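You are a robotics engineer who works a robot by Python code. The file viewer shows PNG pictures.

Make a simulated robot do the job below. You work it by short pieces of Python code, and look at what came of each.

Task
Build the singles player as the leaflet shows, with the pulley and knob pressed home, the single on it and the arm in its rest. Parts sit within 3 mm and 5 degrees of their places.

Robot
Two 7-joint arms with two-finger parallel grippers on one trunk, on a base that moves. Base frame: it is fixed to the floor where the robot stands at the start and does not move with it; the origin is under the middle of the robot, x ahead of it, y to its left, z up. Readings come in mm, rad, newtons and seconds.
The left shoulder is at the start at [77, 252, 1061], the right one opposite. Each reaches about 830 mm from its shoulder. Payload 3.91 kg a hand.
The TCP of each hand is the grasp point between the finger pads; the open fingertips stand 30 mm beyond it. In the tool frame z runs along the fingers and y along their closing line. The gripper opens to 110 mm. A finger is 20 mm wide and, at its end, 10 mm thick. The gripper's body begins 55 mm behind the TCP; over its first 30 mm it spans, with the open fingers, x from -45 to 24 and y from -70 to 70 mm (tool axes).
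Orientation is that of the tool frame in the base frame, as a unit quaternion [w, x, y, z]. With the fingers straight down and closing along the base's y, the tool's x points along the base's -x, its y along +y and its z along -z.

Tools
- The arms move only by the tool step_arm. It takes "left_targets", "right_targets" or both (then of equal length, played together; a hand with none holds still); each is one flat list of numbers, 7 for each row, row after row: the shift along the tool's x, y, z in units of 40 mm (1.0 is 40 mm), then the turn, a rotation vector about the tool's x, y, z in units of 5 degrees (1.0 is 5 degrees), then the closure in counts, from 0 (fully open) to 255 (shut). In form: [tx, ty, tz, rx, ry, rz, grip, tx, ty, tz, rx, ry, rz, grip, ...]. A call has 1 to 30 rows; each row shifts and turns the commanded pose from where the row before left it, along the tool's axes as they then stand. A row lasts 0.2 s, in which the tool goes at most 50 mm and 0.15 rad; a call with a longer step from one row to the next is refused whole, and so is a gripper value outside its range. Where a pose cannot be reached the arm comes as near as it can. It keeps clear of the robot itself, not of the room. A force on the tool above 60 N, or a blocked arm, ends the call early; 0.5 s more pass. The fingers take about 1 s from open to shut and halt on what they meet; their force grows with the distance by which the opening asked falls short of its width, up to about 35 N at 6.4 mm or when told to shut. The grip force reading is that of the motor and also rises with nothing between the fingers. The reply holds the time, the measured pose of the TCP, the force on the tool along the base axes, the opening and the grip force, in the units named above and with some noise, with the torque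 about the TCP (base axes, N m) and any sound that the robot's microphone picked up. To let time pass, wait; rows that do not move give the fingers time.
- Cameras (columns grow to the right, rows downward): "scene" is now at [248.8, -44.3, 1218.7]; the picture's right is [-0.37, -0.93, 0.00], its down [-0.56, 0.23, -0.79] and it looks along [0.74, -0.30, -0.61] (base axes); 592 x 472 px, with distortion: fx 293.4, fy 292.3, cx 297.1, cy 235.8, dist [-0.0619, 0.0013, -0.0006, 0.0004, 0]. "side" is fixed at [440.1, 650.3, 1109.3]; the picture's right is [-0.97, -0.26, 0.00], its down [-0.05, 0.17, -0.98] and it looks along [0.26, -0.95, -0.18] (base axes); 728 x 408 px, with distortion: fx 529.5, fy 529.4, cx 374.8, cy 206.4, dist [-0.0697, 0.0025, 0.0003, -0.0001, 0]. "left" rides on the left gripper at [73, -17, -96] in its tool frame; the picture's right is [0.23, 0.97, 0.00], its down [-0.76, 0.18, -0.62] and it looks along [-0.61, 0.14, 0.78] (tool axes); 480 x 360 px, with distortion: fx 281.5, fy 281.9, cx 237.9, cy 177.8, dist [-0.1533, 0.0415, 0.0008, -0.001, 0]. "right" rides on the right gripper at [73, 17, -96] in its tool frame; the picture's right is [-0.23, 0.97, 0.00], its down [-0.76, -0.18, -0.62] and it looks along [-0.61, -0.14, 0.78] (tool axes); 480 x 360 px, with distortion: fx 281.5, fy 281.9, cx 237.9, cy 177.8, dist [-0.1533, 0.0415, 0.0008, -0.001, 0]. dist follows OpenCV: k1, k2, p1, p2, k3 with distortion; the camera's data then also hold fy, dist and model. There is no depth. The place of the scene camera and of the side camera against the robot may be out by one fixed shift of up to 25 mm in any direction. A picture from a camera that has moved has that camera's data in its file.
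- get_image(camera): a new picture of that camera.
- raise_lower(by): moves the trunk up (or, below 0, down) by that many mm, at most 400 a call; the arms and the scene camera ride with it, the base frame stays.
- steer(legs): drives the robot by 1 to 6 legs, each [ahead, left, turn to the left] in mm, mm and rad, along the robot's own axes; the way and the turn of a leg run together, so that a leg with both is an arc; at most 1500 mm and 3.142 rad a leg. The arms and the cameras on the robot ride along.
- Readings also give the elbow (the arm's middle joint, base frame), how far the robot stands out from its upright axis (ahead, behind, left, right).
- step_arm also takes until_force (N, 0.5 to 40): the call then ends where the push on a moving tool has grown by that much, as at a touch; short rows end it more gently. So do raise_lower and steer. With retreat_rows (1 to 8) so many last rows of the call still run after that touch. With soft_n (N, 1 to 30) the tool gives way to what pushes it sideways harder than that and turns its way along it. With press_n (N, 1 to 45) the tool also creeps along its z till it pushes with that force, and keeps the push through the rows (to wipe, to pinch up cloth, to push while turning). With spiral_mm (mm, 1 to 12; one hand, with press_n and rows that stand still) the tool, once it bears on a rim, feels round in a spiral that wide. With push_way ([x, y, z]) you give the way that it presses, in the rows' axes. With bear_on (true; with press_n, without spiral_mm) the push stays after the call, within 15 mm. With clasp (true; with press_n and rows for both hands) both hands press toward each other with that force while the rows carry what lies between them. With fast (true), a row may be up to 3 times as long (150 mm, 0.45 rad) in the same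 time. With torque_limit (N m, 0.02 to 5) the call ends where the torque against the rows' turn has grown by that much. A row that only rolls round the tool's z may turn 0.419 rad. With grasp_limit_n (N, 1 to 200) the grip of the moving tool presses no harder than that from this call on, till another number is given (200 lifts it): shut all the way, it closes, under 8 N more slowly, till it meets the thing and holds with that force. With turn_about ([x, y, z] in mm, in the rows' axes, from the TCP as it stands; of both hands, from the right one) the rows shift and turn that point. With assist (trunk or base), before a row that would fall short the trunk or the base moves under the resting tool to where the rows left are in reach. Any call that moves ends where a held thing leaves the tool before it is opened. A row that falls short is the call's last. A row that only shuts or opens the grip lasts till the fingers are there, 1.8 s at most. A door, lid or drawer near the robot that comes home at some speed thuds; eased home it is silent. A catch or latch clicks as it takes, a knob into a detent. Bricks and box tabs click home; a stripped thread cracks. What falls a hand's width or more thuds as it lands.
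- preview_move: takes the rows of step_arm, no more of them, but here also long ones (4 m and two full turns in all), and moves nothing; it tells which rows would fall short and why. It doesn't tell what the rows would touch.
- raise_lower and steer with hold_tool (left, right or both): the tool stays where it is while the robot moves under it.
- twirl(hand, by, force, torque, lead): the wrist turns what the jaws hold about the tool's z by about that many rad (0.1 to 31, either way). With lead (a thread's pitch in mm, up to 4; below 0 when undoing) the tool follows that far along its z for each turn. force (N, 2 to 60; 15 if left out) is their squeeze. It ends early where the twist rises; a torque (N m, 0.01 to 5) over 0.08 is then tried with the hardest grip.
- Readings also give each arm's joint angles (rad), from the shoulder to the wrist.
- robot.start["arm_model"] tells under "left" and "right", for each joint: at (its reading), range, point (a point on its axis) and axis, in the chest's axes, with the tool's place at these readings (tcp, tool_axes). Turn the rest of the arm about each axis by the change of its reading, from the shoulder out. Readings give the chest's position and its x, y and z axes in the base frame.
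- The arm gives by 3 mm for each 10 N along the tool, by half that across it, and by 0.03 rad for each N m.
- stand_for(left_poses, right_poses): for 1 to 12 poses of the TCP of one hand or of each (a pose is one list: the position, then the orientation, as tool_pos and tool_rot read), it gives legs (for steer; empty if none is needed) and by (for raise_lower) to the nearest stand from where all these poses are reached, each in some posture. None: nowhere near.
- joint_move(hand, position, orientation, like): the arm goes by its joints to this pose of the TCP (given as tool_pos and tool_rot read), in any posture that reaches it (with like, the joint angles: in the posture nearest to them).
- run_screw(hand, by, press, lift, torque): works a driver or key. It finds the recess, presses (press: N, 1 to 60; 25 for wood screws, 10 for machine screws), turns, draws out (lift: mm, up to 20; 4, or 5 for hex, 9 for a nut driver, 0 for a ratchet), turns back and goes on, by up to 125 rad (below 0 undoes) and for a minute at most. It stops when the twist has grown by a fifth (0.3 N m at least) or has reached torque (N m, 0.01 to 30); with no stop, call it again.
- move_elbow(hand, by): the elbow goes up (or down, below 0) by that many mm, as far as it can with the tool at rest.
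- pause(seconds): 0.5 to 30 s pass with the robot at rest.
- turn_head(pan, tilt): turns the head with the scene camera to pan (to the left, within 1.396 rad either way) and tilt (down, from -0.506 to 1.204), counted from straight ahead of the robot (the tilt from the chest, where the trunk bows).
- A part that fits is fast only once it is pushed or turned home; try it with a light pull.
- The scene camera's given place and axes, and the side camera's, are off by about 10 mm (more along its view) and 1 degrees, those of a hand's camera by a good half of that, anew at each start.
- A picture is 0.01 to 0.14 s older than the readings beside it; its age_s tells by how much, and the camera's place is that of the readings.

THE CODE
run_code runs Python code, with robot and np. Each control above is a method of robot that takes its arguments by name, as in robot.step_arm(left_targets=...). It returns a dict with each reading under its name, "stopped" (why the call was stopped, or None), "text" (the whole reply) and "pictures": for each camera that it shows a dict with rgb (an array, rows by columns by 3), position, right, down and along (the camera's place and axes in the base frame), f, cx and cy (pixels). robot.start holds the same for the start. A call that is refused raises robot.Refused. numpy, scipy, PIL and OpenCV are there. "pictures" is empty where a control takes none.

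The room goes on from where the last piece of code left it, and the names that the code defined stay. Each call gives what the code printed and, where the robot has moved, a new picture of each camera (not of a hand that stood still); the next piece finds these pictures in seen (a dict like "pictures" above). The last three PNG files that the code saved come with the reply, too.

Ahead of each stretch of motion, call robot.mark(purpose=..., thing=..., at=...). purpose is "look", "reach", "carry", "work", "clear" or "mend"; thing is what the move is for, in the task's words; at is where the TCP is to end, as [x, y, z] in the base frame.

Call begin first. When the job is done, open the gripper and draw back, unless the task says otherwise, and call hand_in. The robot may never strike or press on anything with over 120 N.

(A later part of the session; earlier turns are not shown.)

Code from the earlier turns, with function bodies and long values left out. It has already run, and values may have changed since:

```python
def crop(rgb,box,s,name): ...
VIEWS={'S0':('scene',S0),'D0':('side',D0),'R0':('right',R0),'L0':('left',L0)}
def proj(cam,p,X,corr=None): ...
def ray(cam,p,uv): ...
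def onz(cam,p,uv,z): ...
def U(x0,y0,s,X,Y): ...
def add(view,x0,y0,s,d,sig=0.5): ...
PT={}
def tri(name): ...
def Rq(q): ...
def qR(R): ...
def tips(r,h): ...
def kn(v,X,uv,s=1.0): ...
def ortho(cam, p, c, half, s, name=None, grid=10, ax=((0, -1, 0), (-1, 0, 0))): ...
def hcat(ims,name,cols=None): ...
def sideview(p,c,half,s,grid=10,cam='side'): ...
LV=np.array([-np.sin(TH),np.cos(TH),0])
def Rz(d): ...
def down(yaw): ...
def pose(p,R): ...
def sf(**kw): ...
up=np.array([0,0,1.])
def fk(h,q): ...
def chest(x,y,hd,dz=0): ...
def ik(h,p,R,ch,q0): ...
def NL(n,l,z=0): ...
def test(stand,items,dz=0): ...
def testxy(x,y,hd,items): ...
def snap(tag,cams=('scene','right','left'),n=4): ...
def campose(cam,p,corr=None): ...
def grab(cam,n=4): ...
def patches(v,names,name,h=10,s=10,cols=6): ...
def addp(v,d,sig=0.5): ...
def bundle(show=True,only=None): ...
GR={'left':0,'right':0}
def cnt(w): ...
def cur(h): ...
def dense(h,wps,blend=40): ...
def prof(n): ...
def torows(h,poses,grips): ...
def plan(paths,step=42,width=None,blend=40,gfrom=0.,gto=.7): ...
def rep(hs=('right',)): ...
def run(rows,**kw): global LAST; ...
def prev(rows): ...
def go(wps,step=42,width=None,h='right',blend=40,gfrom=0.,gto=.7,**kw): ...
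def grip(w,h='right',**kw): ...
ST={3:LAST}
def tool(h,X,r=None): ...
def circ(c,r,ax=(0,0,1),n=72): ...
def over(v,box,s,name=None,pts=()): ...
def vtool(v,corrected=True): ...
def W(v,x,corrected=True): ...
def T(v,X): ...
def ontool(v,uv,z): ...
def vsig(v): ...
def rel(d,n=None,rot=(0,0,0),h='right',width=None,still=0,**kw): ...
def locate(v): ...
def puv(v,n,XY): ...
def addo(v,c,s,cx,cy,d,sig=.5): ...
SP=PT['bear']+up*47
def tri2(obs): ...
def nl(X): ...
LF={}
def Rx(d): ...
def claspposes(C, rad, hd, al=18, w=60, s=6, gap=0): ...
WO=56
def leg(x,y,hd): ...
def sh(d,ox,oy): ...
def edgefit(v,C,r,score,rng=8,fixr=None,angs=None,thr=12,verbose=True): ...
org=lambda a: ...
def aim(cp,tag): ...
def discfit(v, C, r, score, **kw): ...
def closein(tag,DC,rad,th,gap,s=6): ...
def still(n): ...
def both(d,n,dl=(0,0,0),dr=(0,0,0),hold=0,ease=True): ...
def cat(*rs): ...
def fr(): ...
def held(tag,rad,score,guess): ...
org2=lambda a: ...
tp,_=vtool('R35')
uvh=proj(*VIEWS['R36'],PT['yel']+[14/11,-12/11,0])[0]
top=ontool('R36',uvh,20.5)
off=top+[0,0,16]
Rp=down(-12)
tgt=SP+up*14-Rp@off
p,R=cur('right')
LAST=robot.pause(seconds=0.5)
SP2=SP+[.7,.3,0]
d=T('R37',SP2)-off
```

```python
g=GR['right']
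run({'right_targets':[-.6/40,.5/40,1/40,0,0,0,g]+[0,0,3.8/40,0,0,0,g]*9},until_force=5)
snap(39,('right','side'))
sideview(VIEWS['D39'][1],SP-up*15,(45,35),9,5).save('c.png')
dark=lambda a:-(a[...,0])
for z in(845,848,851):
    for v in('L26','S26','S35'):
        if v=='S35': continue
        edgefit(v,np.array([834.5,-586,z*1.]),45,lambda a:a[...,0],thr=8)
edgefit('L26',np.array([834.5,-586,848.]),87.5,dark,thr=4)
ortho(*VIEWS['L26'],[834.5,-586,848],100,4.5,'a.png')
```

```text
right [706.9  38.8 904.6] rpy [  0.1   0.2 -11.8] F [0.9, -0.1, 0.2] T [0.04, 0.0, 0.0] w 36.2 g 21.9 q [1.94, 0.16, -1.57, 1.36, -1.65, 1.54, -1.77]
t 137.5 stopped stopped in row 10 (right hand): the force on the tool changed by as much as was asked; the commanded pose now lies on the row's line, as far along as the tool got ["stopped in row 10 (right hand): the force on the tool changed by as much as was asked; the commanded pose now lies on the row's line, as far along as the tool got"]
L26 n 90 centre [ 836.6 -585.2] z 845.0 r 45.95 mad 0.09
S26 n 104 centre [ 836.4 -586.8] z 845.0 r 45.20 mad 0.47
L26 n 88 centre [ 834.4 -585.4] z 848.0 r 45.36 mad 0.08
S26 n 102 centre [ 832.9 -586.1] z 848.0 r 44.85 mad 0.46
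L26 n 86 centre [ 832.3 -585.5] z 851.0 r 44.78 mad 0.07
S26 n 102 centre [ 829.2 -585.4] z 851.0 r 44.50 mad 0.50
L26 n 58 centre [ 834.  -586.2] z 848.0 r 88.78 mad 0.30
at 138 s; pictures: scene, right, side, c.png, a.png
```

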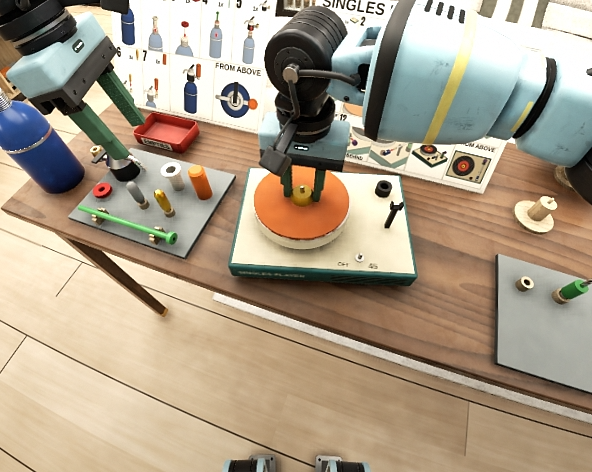

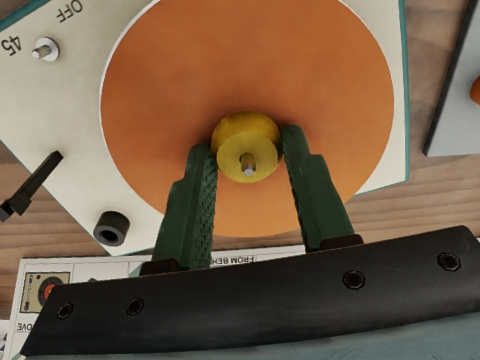

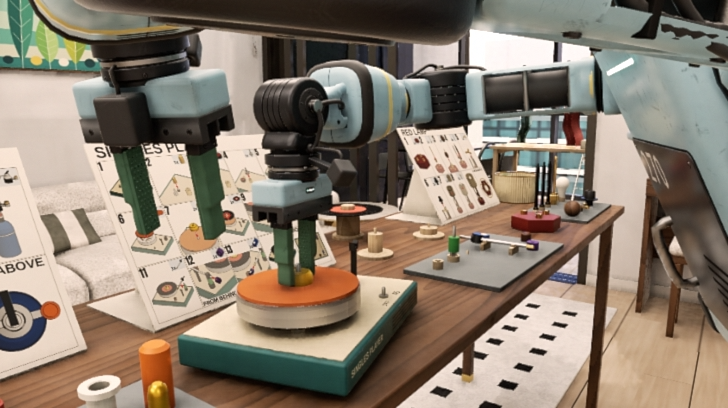

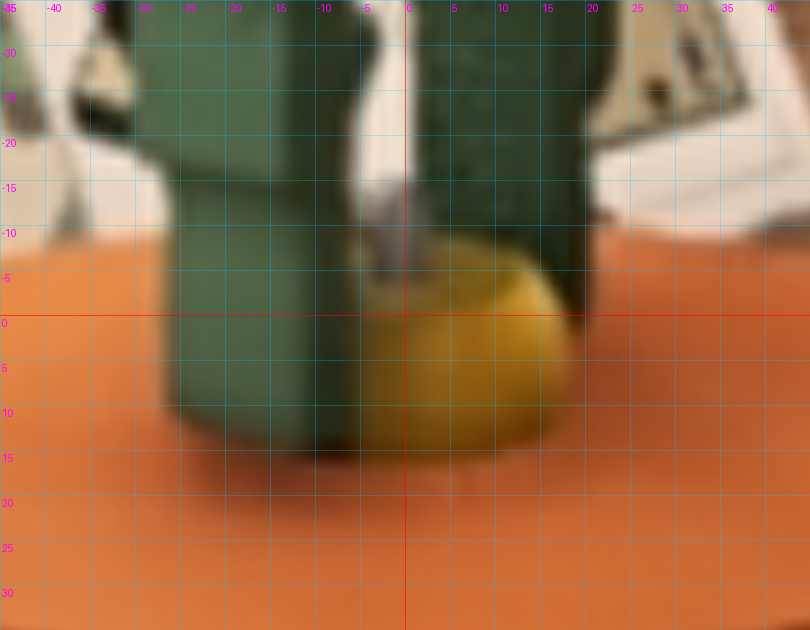

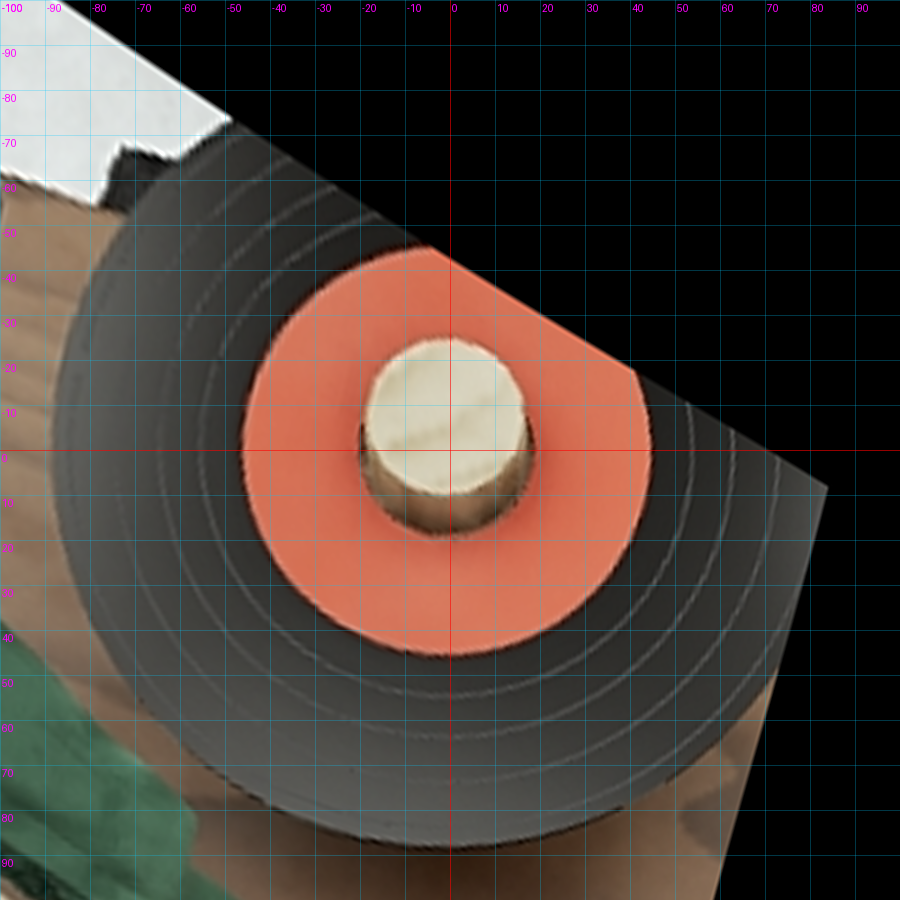

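```python
b=ST[26]['robot x, y, heading']; Rb=Rz(np.degrees(b[2]))
for uv in[(628,255),(640,285),(660,278),(680,275),(690,312),(640,358),(600,385)]:
    t,d=ray(*VIEWS['D26'],uv); t=Rb.T@(t-[b[0],b[1],0]); d=Rb.T@d; print(uv,[(t+d*(y-t[1])/d[1]).round().tolist() for y in(0,120)])
SC=np.array([834.3,-585.6,846.])
def segd(a,b,c,d):
    A=a+np.linspace(0,1,40)[:,None]*(b-a); B=c+np.linspace(0,1,60)[:,None]*(d-c); return np.linalg.norm(A[:,None]-B[None],axis=2).min()
for hd,D in((-21,610),(-21,630),(-14,615)):
    s=SC-Rz(hd)@[D,0,0]; ch=chest(s[0],s[1],hd); print(hd,D,nl(s))
    for dz in(0,85):
        cp=claspposes(SC+up*dz,87.5,hd,12,WO,gap=9)
        for h in cp:
            q,e,el=ik(h,*cp[h],ch,np.array([1.9,.4,-1.57,1.3,-1.58,1.33,-.6])); wr=ch[1]@fk(h,q)[2][5]+ch[0]
            E=(LF['sBR'],LF['sTR']) if h=='left' else (LF['lBL'],LF['lTL']); E2=(LF['sTR'],LF['sTL']) if h=='left' else (LF['lTL'],LF['lTL']-400*LV)
            print('  ',dz,h,'err %.1f'%e,q.round(2).tolist(),'forearm %.0f %.0f hand %.0f'%(segd(el,wr,*E),segd(el,wr,*E2),segd(cp[h][0],wr,*E)),nl(el),nl(wr))
```

```text
(628, 255) [[59.0, 0.0, 810.0], [30.0, 120.0, 841.0]]
(640, 285) [[31.0, 0.0, 754.0], [6.0, 120.0, 791.0]]
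(660, 278) [[-3.0, 0.0, 776.0], [-25.0, 120.0, 810.0]]
(680, 275) [[-37.0, 0.0, 788.0], [-55.0, 120.0, 821.0]]
(690, 312) [[-61.0, 0.0, 721.0], [-77.0, 120.0, 761.0]]
(640, 358) [[17.0, 0.0, 605.0], [-7.0, 120.0, 659.0]]
(600, 385) [[89.0, 0.0, 522.0], [57.0, 120.0, 585.0]]
-21 610 [ 378.7 -247.7  846. ]
   0 right err 0.0 [1.87, 0.39, -1.56, 1.22, -1.55, 1.32, -0.77] forearm 93 95 hand 108 [ 760.7 -599.3 1086.9] [ 988.7 -394.  1053.3]
   0 left err 0.0 [1.87, 0.39, -1.56, 1.22, -1.55, 1.32, -0.76] forearm 62 63 hand 74 [ 761.   104.1 1086.8] [ 988.6 -101.6 1053.2]
   85 right err 0.0 [2.0, 0.41, -1.5, 1.26, -1.48, 1.45, -0.73] forearm 132 132 hand 125 [ 763.1 -604.3 1128. ] [ 988.7 -394.  1138.3]
   85 left err 0.0 [2.0, 0.41, -1.5, 1.26, -1.48, 1.45, -0.73] forearm 109 109 hand 91 [ 763.4  109.1 1128. ] [ 988.6 -101.6 1138.2]
-21 630 [ 358.7 -247.7  846. ]
   0 right err 0.0 [1.87, 0.34, -1.55, 1.09, -1.54, 1.33, -0.84] forearm 97 98 hand 108 [ 745.8 -581.4 1086.7] [ 988.7 -394.  1053.3]
   0 left err 0.0 [1.87, 0.34, -1.55, 1.09, -1.54, 1.33, -0.84] forearm 64 65 hand 74 [ 746.    86.2 1086.6] [ 988.6 -101.6 1053.2]
   85 right err 0.0 [2.0, 0.36, -1.5, 1.13, -1.48, 1.46, -0.8] forearm 135 135 hand 125 [ 748.2 -587.2 1128.3] [ 988.7 -394.  1138.3]
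   85 left err 0.0 [2.0, 0.35, -1.5, 1.13, -1.48, 1.46, -0.8] forearm 111 111 hand 91 [ 748.5   92.  1128.3] [ 988.6 -101.6 1138.2]
-14 615 [ 378.3 -322.7  846. ]
   0 right err 0.0 [1.87, 0.38, -1.55, 1.19, -1.55, 1.32, -0.78] forearm 76 77 hand 107 [ 801.  -620.7 1086.8] [1006.5 -392.9 1053.3]
   0 left err 0.0 [1.87, 0.38, -1.55, 1.19, -1.55, 1.32, -0.78] forearm 76 78 hand 79 [ 716.6   69.1 1086.8] [ 970.8 -102.7 1053.2]
   85 right err 0.0 [2.0, 0.4, -1.5, 1.23, -1.48, 1.45, -0.75] forearm 119 119 hand 124 [ 804.1 -625.6 1128.1] [1006.5 -392.9 1138.3]
   85 left err 0.0 [2.0, 0.39, -1.5, 1.23, -1.48, 1.45, -0.74] forearm 120 120 hand 95 [ 718.4   74.6 1128.1] [ 970.8 -102.7 1138.2]
at 138 s; pictures: none, as the robot has not moved
```

```python
AL=12
p,R=cur('right')
robot.mark(purpose='clear',thing='adapter',at=(p+up*50).tolist())
grip(WO)
robot.mark(purpose='reach',thing='single',at=[811,-680,868])
b=LAST['robot x, y, heading']; hd=np.degrees(b[2])
cp=claspposes(np.array([b[0],b[1],945])+Rz(hd)@[520,0,0],87.5,hd,AL,WO,gap=8)
pl,Rl=cur('left')
rows=plan({'right':[(p+up*55,R),cp['right']],'left':[cp['left']]},blend=25)
prev(rows); run(rows)
s=SC-Rz(-14)@[622,0,0]
LAST=robot.steer(legs=[leg(s[0],s[1],-14)]); rep(('right','left')); print(LAST['robot x, y, heading'],s)
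LAST=robot.pause(seconds=0.5)
snap(40,('right','left','scene','side'))
patches('S40',['pitip','peg','tBL','tBR','hub','arear','matp','sinp','plat','cFL','cBR'],'a.png',h=12,s=9,cols=6)
```

```text
right [706.8  38.9 904.6] rpy [  0.1   0.2 -11.8] F [0.5, 0.3, -0.4] T [-0.01, -0.03, 0.01] w 56.1 g 0.1 q [1.94, 0.16, -1.57, 1.36, -1.65, 1.54, -1.77]
t 138.1 stopped None ['left_mean force: [0.06, 0.31, 0.01]', 'right_mean force: [0.35, -0.06, 0.21]']
15 rows: every row is in reach
right [688.3 -66.6 965.5] rpy [  0.1  11.7 -92.2] F [0.5, -0.1, -1.0] T [0.02, 0.05, 0.03] w 56.1 g 0.1 q [1.95, 0.57, -1.41, 1.7, -1.54, 1.51, -0.44]
left [695.  141.5 966.6] rpy [-0.1 12.2 87.9] F [0.7, 0.1, -1.3] T [-0.02, -0.02, -0.02] w 56.5 g 0.0 q [2.02, 0.57, -1.5, 1.69, -1.48, 1.44, -0.46]
t 141.5 stopped None []
right [ 709.5 -650.5  966.6] rpy [  -0.1   11.7 -104.1] F [-0.5, 0.0, 0.5] T [0.0, -0.02, -0.02] w 56.1 g 0.0 q [1.95, 0.57, -1.41, 1.7, -1.54, 1.51, -0.44]
left [ 762.7 -448.   967.1] rpy [-0.  12.3 75.9] F [1.3, 0.4, 0.1] T [0.0, -0.03, -0.01] w 56.5 g 0.1 q [2.02, 0.57, -1.5, 1.69, -1.48, 1.44, -0.46]
t 146.2 stopped None []
[234.2, -423.9, -0.245] [ 230.8 -435.1  846. ]
at 147 s; pictures: scene, right, left, side, a.png
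```

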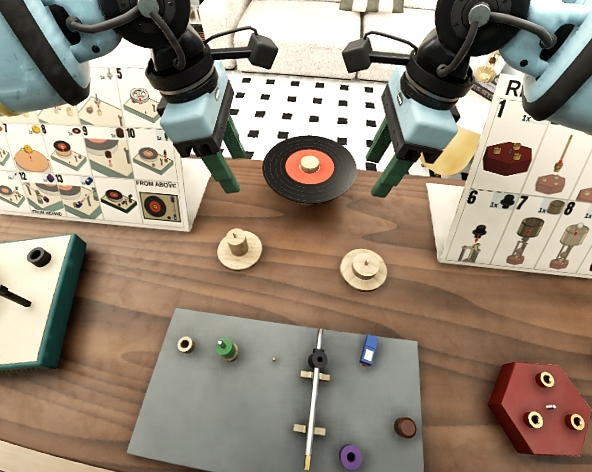

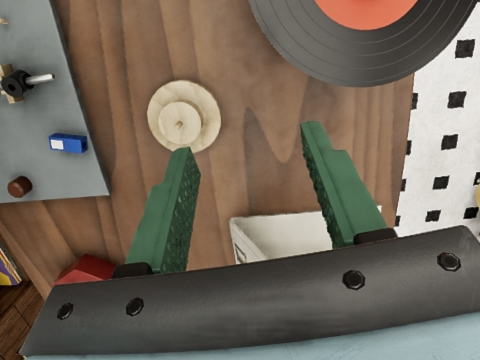

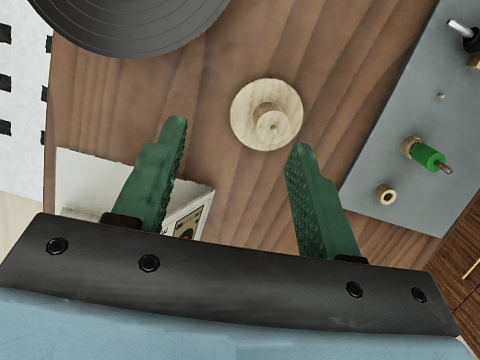

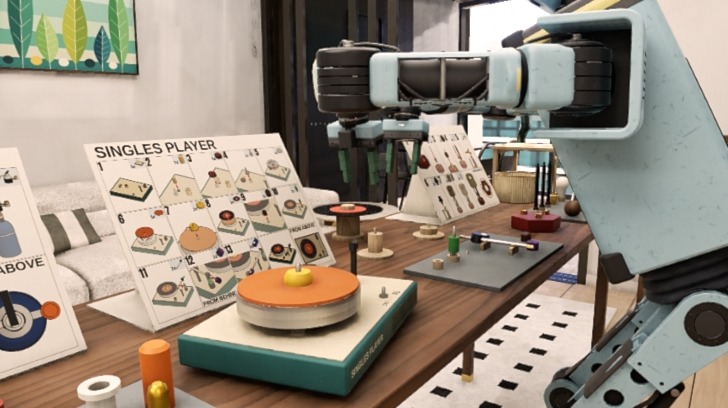

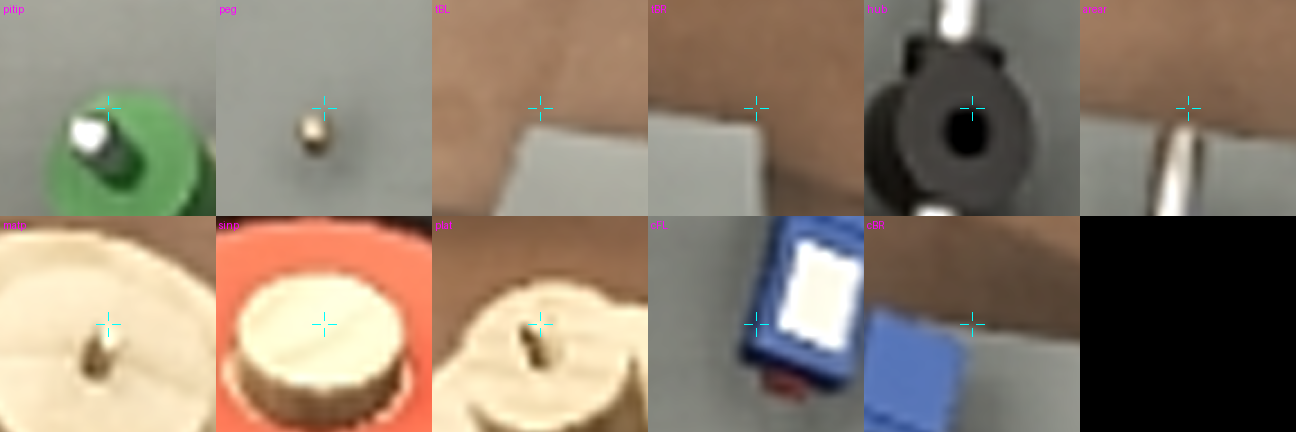

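```python
addp('S40',dict(pitip=(88,133),peg=(313,129),tBL=(527,126),tBR=(760,125),hub=(965,130),arear=(1186,124),sinp=(321,331),cBR=(969,338)),.4); locate('S40')
vin=lambda a:-(1.4*a[...,0]-a[...,2])
for v in('R40','L40'): discfit(v,SC+up*2,87.5,vin,thr=6); edgefit(v,SC+up*2,87.5,vin,thr=6)
edgefit('S40',SC+up*2,45,lambda a:a[...,0],thr=8)
HD=-14
cp=claspposes(SC,87.5,HD,AL,WO,s=6,gap=7)
A=aim(cp,40)
rows=plan({h:[(A[h][0][0]+up*75,cp[h][1]),A[h][0]] for h in cp},step=26,blend=37)
prev(rows); run(rows,until_force=None) if False else run(rows)
LAST=robot.pause(seconds=0.5); rep(('right','left'))
snap(41,('right','left','scene','side'))
DC={}
for h in cp:
    v=h[0].upper()+'41'; DC[h]=C=discfit(v,SC+up*2,87.5,vin,thr=6); print(h,'tool rel. disc',Rz(-HD)@(vtool(v)[0]-C),'want',Rz(-HD)@(cp[h][0]-SC-up*2))
```

```text
S40 offset [ 2.2 -3.4 -2.4] [0.18, -0.13, -0.02] res [ 0.4 -0.3  0.2  0.  -0.1 -0.1 -0.1  0.   0.  -0.1 -0.4  0.2 -0.4 -0.2  0.3  0.4]
R40 disc [ 832.6 -583.9  848.4] n 45 mad 0.10
R40 n 42 centre [ 832.8 -584. ] z 848.0 r 87.54 mad 0.10
L40 disc [ 833.  -585.1  844.2] n 35 mad 0.09
L40 n 36 centre [ 831.8 -583.8] z 848.0 r 86.08 mad 0.13
S40 n 120 centre [ 833.1 -586.2] z 848.0 r 45.16 mad 0.24
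10 rows: every row is in reach
right [ 810.7 -689.   866.7] rpy [  -0.1   11.9 -104.1] F [0.3, 0.3, -0.4] T [-0.05, 0.0, 0.01] w 56.1 g 0.1 q [1.82, 0.36, -1.45, 1.11, -1.62, 1.39, -0.85]
left [ 863.1 -486.   869.2] rpy [ 0.1 12.3 75.7] F [0.0, 0.9, -0.6] T [0.03, 0.0, 0.02] w 56.5 g 0.1 q [1.87, 0.3, -1.53, 1.06, -1.54, 1.34, -0.84]
t 149.3 stopped None []
right [ 810.7 -689.3  866.5] rpy [  -0.1   12.2 -104.1] F [-0.1, 0.7, -0.4] T [0.03, 0.03, -0.01] w 56.1 g 0.1 q [1.82, 0.36, -1.44, 1.11, -1.61, 1.38, -0.85]
left [ 863.2 -485.9  869.5] rpy [ 0.1 12.3 75.7] F [-1.3, 0.7, 0.2] T [0.03, 0.0, -0.01] w 56.5 g 0.0 q [1.87, 0.3, -1.53, 1.06, -1.54, 1.34, -0.84]
t 149.8 stopped None ['left_mean force: [0.01, 0.35, 0.11]', 'right_mean force: [-0.01, 0.07, 0.15]']
R41 disc [ 833.2 -584.5  849.2] n 46 mad 0.02
right tool rel. disc [   2.2 -105.8   17.7] want [   0.  -104.7   19.4]
L41 disc [ 832.5 -584.3  847. ] n 48 mad 0.00
left tool rel. disc [  4.9 103.9  20.5] want [ -0.  104.7  19.4]
at 150 s; pictures: scene, right, left, side
```

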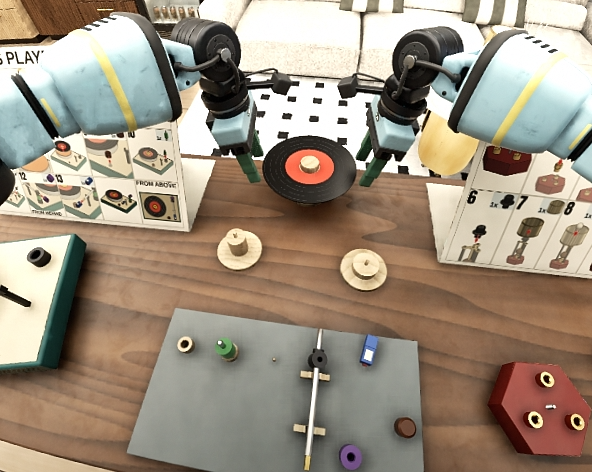

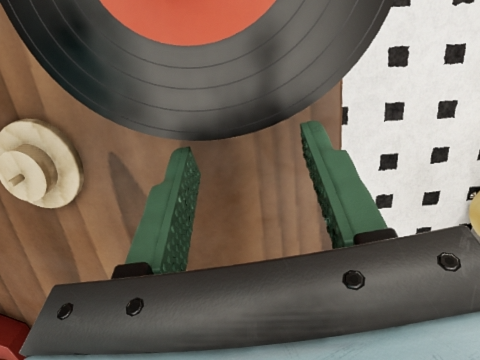

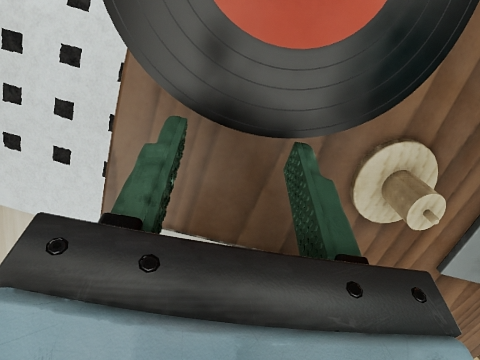

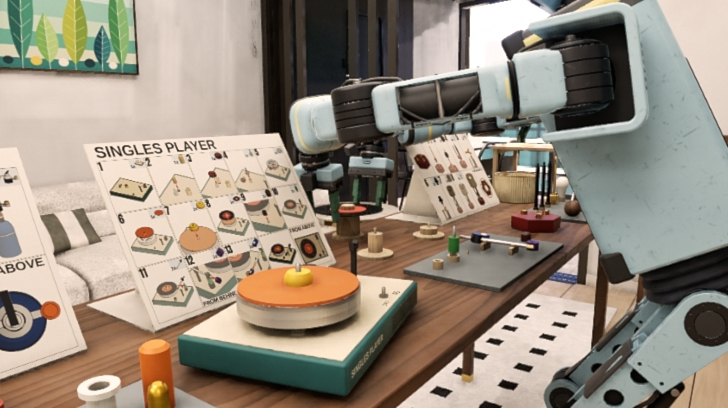

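```python
run(cat(closein(41,DC,87.5,2,0.0,s=7),still(2)))
snap(42,('right','left'))
for h in cp:
    v=h[0].upper()+'42'; DC[h]=C=discfit(v,SC+up*2,87.5,vin,thr=6); print(h,'tool rel. disc',Rz(-HD)@(vtool(v)[0]-C),T(v,C))
```

```text
right [ 809.8 -679.6  867.2] rpy [  -0.1   12.2 -104.1] F [0.5, 0.0, 1.0] T [0.01, -0.02, 0.0] w 56.1 g 0.0 q [1.82, 0.35, -1.44, 1.12, -1.62, 1.38, -0.83]
left [ 856.4 -488.6  868.1] rpy [ 0.1 12.3 75.7] F [0.1, -0.1, -0.2] T [0.03, 0.0, -0.01] w 56.5 g 0.1 q [1.87, 0.3, -1.54, 1.09, -1.55, 1.33, -0.81]
t 151.0 stopped None ['left_mean force: [-0.28, 0.11, 0.35]', 'right_mean force: [-0.14, -0.06, -0.24]']
R42 disc [ 832.7 -585.6  849.6] n 47 mad 0.00
right tool rel. disc [ -0.1 -97.2  17.8] [91.2 -0.1 38. ]
L42 disc [ 832.6 -584.   847.6] n 45 mad 0.03
left tool rel. disc [-0.2 98.  18.8] [91.8 -0.7 39. ]
at 151 s; pictures: scene, right, left, side
```

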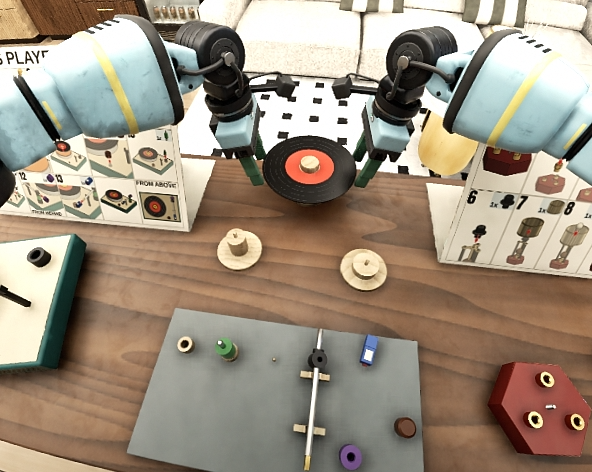

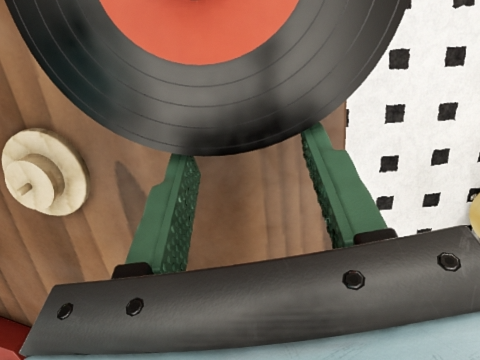

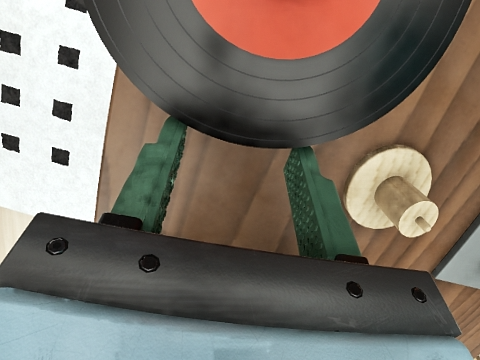

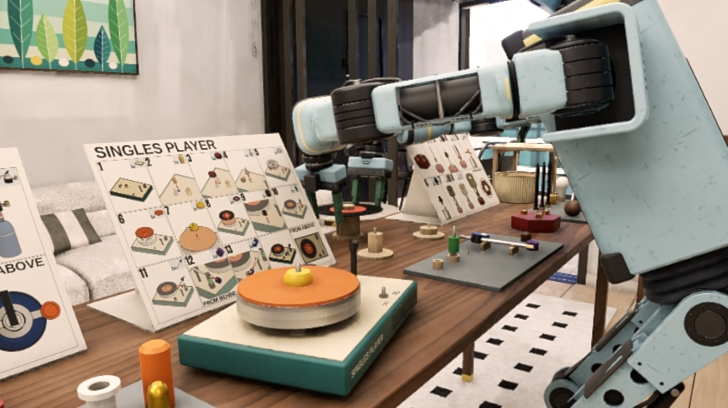

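```python
run(still(10),clasp=True,press_n=7); fr()
snap(43,('right','left'))
for h in cp:
    v=h[0].upper()+'43'; DC[h]=C=discfit(v,SC+up*2,87.5,vin,thr=6); print(h,'tool rel. disc',Rz(-HD)@(vtool(v)[0]-C),T(v,C),Rz(-HD)@LAST[h+'_ft_force'])
```

```text
right [ 810.5 -677.7  867.8] rpy [  -0.    11.8 -104.4] F [-3.0, -7.4, -0.1] T [-0.08, 0.03, -0.02] w 56.0 g 0.1 q [1.83, 0.34, -1.45, 1.11, -1.62, 1.39, -0.83]
left [ 856.7 -492.8  868.7] rpy [-0.  11.7 76.2] F [2.8, 6.6, 0.9] T [0.12, 0.01, -0.01] w 56.4 g 0.1 q [1.87, 0.29, -1.54, 1.08, -1.55, 1.34, -0.8]
t 153.2 stopped None ['left_mean force: [1.85, 5.72, 0.57]', 'right_mean force: [-1.59, -5.82, 0.66]']
right F [-0.1 -6.   0.7] T [-0.08, 0.01, -0.02]
left F [0.4 6.  0.6] T [0.11, 0.04, -0.01]
R43 disc [ 833.6 -586.4  849.4] n 48 mad 0.05
right tool rel. disc [  0.1 -94.9  18.1] [89.2 -0.5 37. ] [-1.1 -7.9 -0.1]
L43 disc [ 832.9 -583.2  849.1] n 49 mad 0.04
left tool rel. disc [-0.5 95.1 18.5] [89.4 -0.2 37.4] [1.1 7.1 0.9]
at 153 s; pictures: scene, side
```

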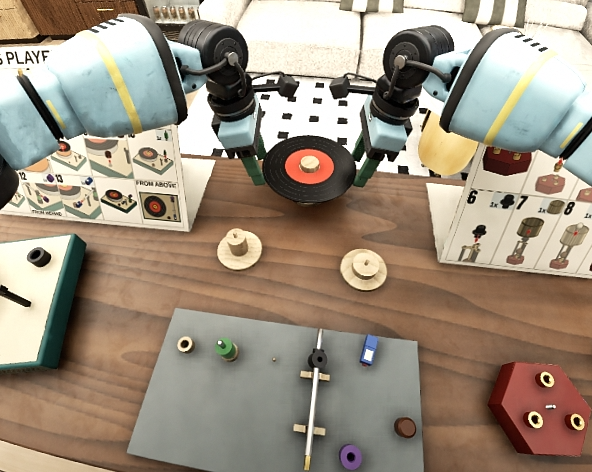

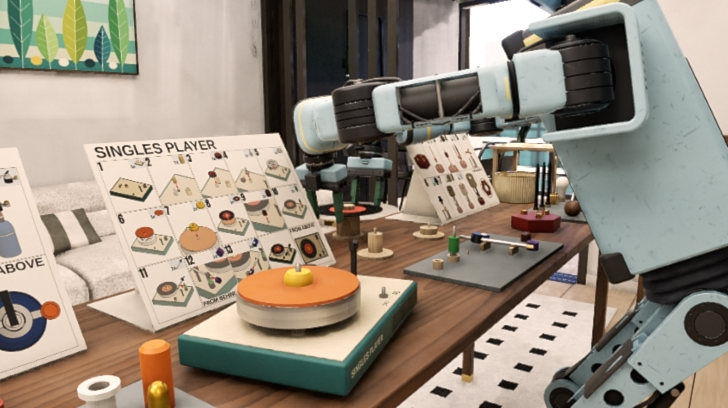

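```python
robot.mark(purpose='carry',thing='single',at=[700,-55,889])
run(both([0,0,22],5,hold=2),clasp=True,press_n=7); fr()
snap(44,('right','left','side'))
def held2(tag):
    Cs=[]
    for c in 'RL':
        v=c+str(tag); C=discfit(v,W(v,[89.3,0,37.2]),45.2,lambda a:a[...,0]-a[...,2]); print('   in tool',T(v,C)); Cs.append(C)
    return np.mean(Cs,0)
held2(43); C=held2(44)
over('D44',(300,170,400,240),10,'c.png')
```

```text
right [ 811.2 -678.5  889.3] rpy [  -0.1   11.7 -104.4] F [-1.4, -6.2, -0.4] T [-0.06, 0.03, -0.04] w 56.2 g 0.5 q [1.86, 0.35, -1.44, 1.13, -1.61, 1.42, -0.81]
left [ 857.3 -492.8  889.2] rpy [ 0.1 11.5 76.1] F [1.0, 6.1, 0.0] T [0.12, -0.02, -0.02] w 56.5 g 0.3 q [1.91, 0.3, -1.53, 1.09, -1.54, 1.37, -0.79]
t 154.8 stopped None ['left_mean force: [1.01, 6.28, -0.16]', 'right_mean force: [-1.8, -6.22, -0.04]']
right F [-0.2 -6.5 -0. ] T [-0.07, 0.01, -0.04]
left F [-0.5  6.3 -0.2] T [0.12, 0.01, -0.02]
R43 disc [ 833.6 -586.4  849.4] n 42 mad 0.00
   in tool [89.2 -0.5 36.9]
L43 disc [ 832.8 -583.2  848.7] n 41 mad 0.01
   in tool [89.3 -0.2 37.8]
R44 disc [ 834.4 -585.9  871.4] n 42 mad 0.00
   in tool [89.2 -0.3 37. ]
L44 disc [ 833.5 -583.2  870.3] n 41 mad 0.01
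   in tool [89.5 -0.1 37.2]
at 155 s; pictures: scene, right, left, side, c.png
```

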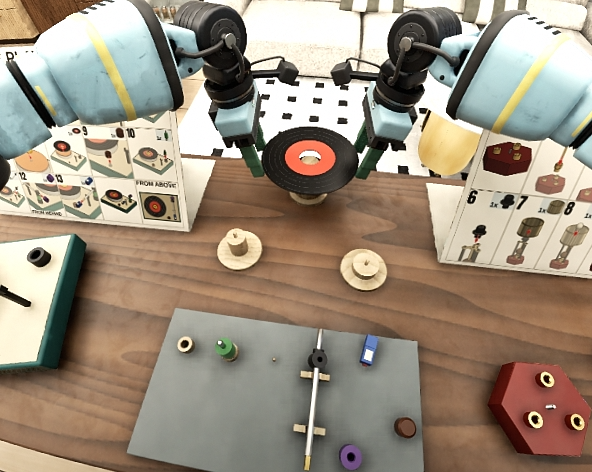

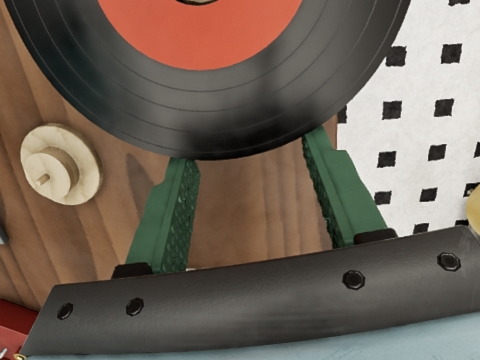

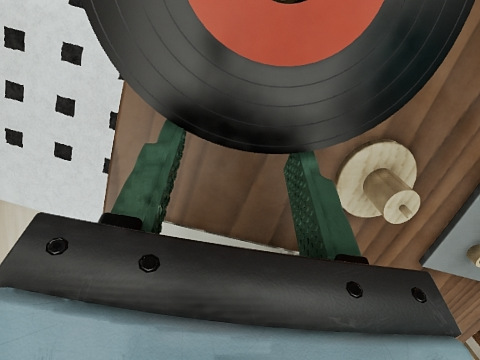

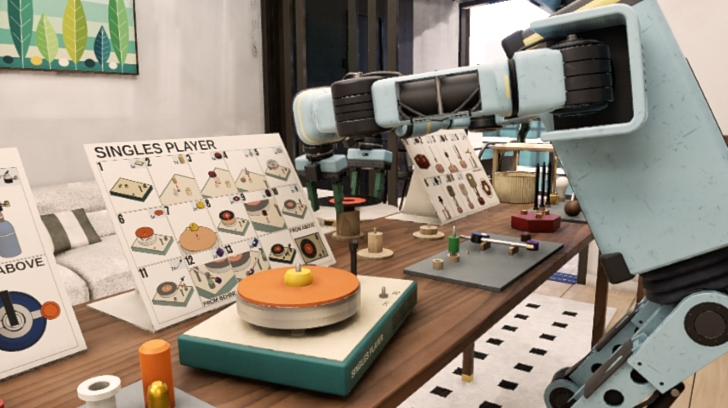

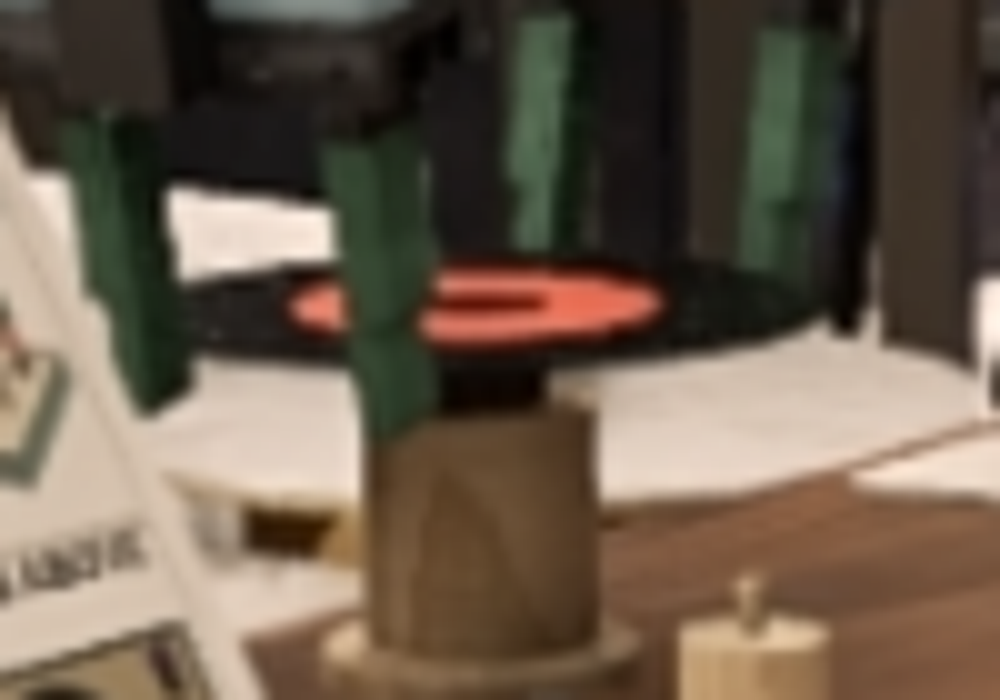

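```python
run(both(Rz(HD)@[-102,10,60],12,hold=2),clasp=True,press_n=8); fr()
snap(45,('right','left')); C=held2(45)
assert not LAST['stopped'] and C[2]>926 and abs(T('R45',C)[2]-37)<2.5
b=LAST['robot x, y, heading']; relc=Rz(-np.degrees(b[2]))@(C-[b[0],b[1],0]); sa=SP2-Rz(-2)@relc; print(relc,sa)
LAST=robot.steer(legs=[leg(sa[0],sa[1],-2)]); rep(('right','left')); print(LAST['robot x, y, heading'])
HD=np.degrees(LAST['robot x, y, heading'][2]); fr()
snap(46,('right','left','scene','side')); C=held2(46)
patches('S46',['dFL','dFR','dBR','sock','ktip','tFL','tBL'],'a.png',h=12,s=9,cols=7)
patches('L46',['dFL','dBL'],'b.png',h=20,s=7,cols=4)
sideview(VIEWS['D46'][1],SP*[1,1,0]+up*905,(95,50),8,5).save('c.png')
```

```text
right [ 714.7 -643.8  949.1] rpy [   0.    11.9 -104.5] F [-1.8, -6.8, -0.2] T [-0.13, 0.03, -0.03] w 56.1 g 0.2 q [1.91, 0.54, -1.4, 1.68, -1.58, 1.5, -0.44]
left [ 760.3 -458.2  950.4] rpy [ 0.1 11.5 76.1] F [1.3, 7.0, -0.7] T [0.11, -0.03, -0.01] w 56.5 g 0.4 q [1.98, 0.54, -1.5, 1.68, -1.53, 1.44, -0.44]
t 157.8 stopped None ['left_mean force: [2.25, 7.91, 0.3]', 'right_mean force: [-2.03, -7.67, -0.04]']
right F [-0.1 -7.9 -0. ] T [-0.13, -0.0, -0.03]
left F [0.3 8.2 0.3] T [0.11, -0.0, -0.01]
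R45 disc [ 736.2 -551.8  931.5] n 42 mad 0.00
   in tool [89.1 -0.4 37.1]
L45 disc [ 736.5 -549.1  929.9] n 41 mad 0.01
   in tool [89.4 -0.1 37. ]
[517.8  -0.7 930.7] [186.5  59.5 -35.9]
right [700.4 -44.8 949.9] rpy [ -0.   11.7 -92. ] F [-0.1, -7.6, -0.1] T [-0.14, -0.05, 0.0] w 56.1 g 0.5 q [1.91, 0.54, -1.4, 1.68, -1.58, 1.5, -0.44]
left [706. 146. 948.] rpy [ 0.  11.7 88.6] F [0.3, 8.1, 0.4] T [0.14, 0.01, 0.0] w 56.4 g 0.8 q [1.98, 0.54, -1.5, 1.68, -1.53, 1.44, -0.44]
t 175.2 stopped None []
[181.5, 66.3, -0.032]
right F [ 0.1 -7.6 -0.1] T [-0.14, -0.05, 0.0]
left F [0.  8.1 0.4] T [0.14, 0.01, 0.0]
R46 disc [703.3  50.3 930.6] n 42 mad 0.00
   in tool [89.1 -0.5 37.1]
L46 disc [702.9  51.8 929.5] n 40 mad 0.01
   in tool [89.5 -0.2 36.7]
at 175 s; pictures: scene, right, left, side, a.png, b.png, c.png
```

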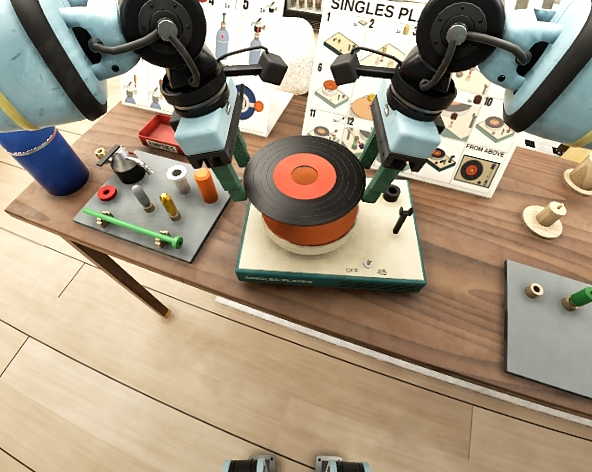

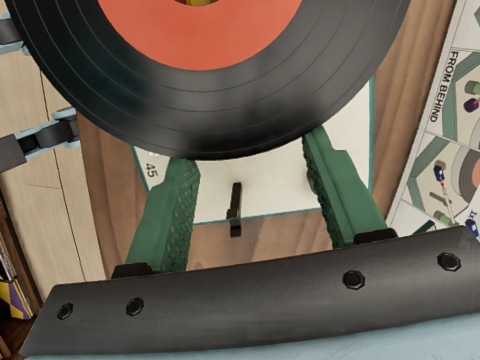

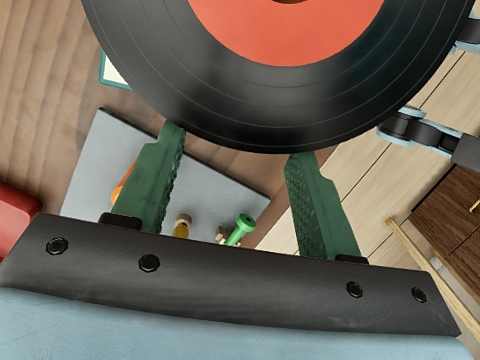

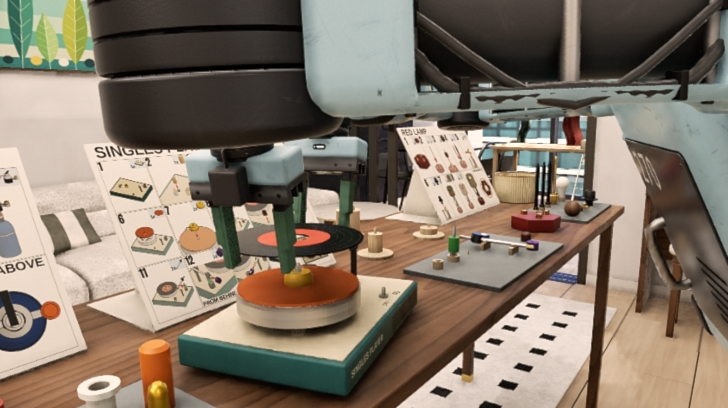

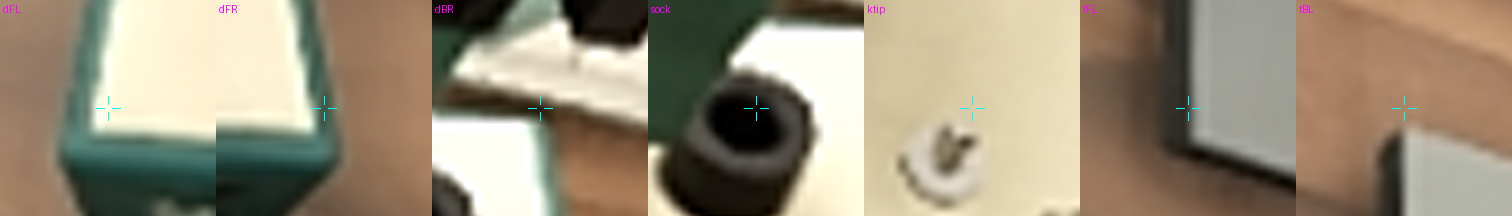

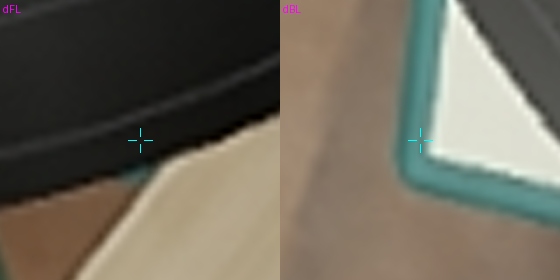

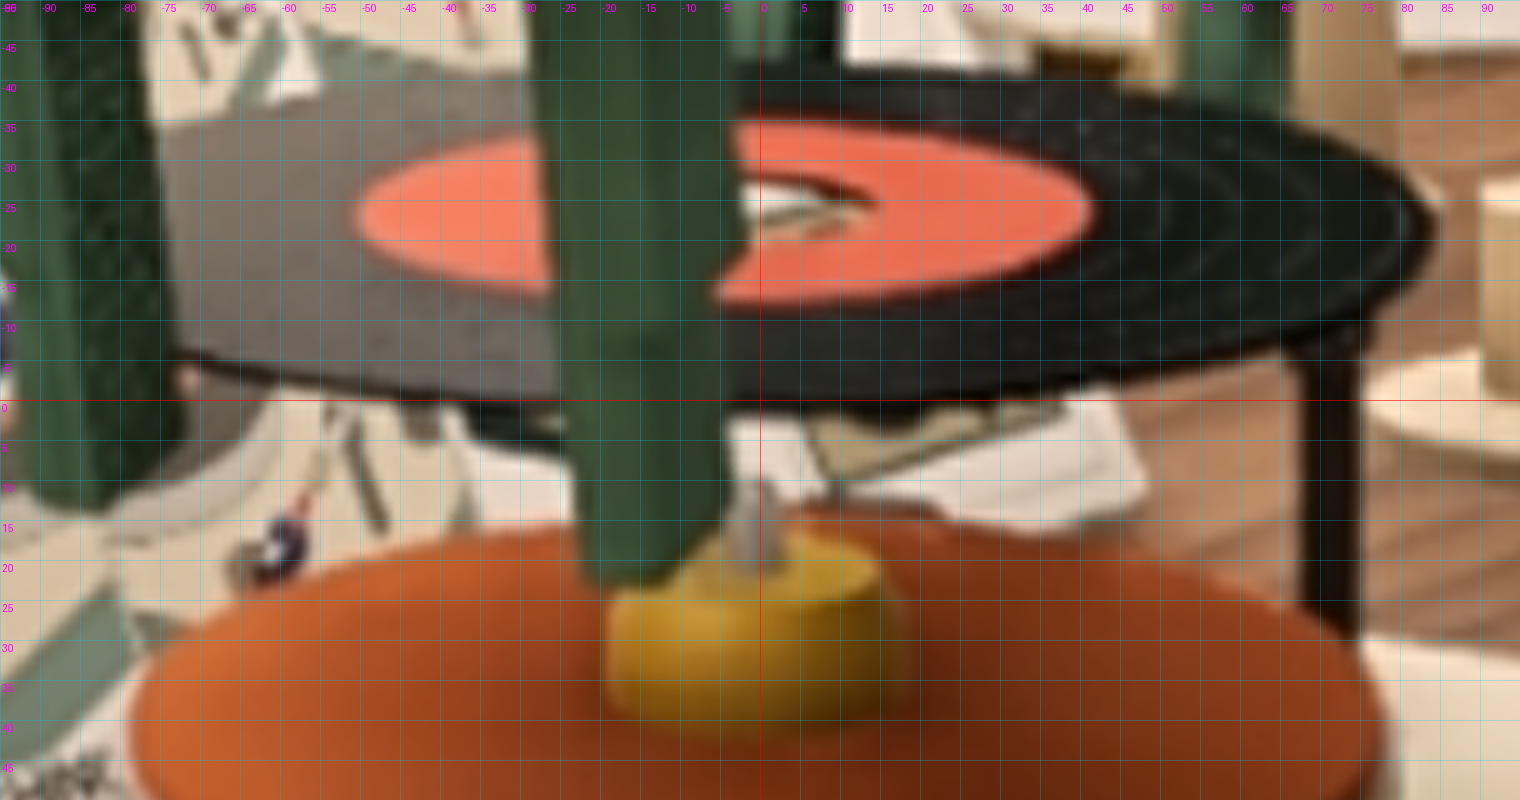

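```python
addp('S46',dict(dFL=(91,131),dFR=(317,132),dBR=(536,121),sock=(746,120),tFL=(1191,142),tBL=(1404,127)),.4); locate('S46')
red=lambda a:a[...,0]-a[...,2]
Cs,_=edgefit('S46',np.array([703,50,930.8]),45,red,thr=8); Cd,_=edgefit('D46',np.array([703,50,930.8]),45,red,thr=4)
d=SP2-Cs; d[2]=-40; print(d)
run(both(d,7,hold=3),clasp=True,press_n=7); fr()
snap(47,('right','left','scene','side')); VIEWS['S47'][1]['_v']=VIEWS['S46'][1]['_v'].copy()
C=held2(47)
edgefit('S47',np.array([703.8,41,C[2]+.7]),45,red,thr=8); edgefit('D47',np.array([703.8,41,C[2]+.7]),45,red,thr=4)
sideview(VIEWS['D47'][1],SP*[1,1,0]+up*885,(95,40),8,5).save('a.png')
over('S47',(270,160,350,230),10,'c.png',[circ([703.9,40.8,891],19),[SP2]])
```

```text
S46 offset [ 4.5 -3.2 -1.6] [0.05, -0.07, 0.01] res [-0.3 -0.   0.2 -0.  -0.2  0.   0.3  0.3 -0.2 -0.2  0.2 -0. ]
S46 n 120 centre [704.4  49.7] z 930.8 r 45.16 mad 0.15
D46 n 101 centre [704.4  48.4] z 930.8 r 46.35 mad 0.81
[ -0.4  -8.9 -40. ]
right [700.1 -54.7 909.2] rpy [  0.1  11.8 -91.9] F [-0.1, -6.7, 0.3] T [-0.13, 0.01, 0.02] w 56.2 g 0.4 q [1.84, 0.56, -1.43, 1.68, -1.64, 1.44, -0.47]
left [704.8 135.8 909.3] rpy [-0.1 11.6 88.6] F [0.0, 5.7, -0.3] T [0.14, 0.02, 0.01] w 56.4 g 0.7 q [1.91, 0.52, -1.53, 1.66, -1.59, 1.38, -0.44]
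t 177.3 stopped None ['left_mean force: [0.46, 6.72, -0.03]', 'right_mean force: [0.07, -6.75, -0.22]']
right F [ 0.3 -6.7 -0.2] T [-0.13, 0.01, 0.02]
left F [ 0.2  6.7 -0. ] T [0.14, 0.02, 0.01]
R47 disc [703.2  41.7 890.7] n 42 mad 0.00
   in tool [89.1 -0.4 36.8]
L47 disc [702.   43.2 889.9] n 41 mad 0.00
   in tool [89.4 -0.2 37.2]
S47 n 120 centre [703.6  40.5] z 891.0 r 45.15 mad 0.13
D47 n 100 centre [703.5  40.7] z 891.0 r 45.81 mad 0.56
at 177 s; pictures: scene, right, left, side, a.png, c.png
```

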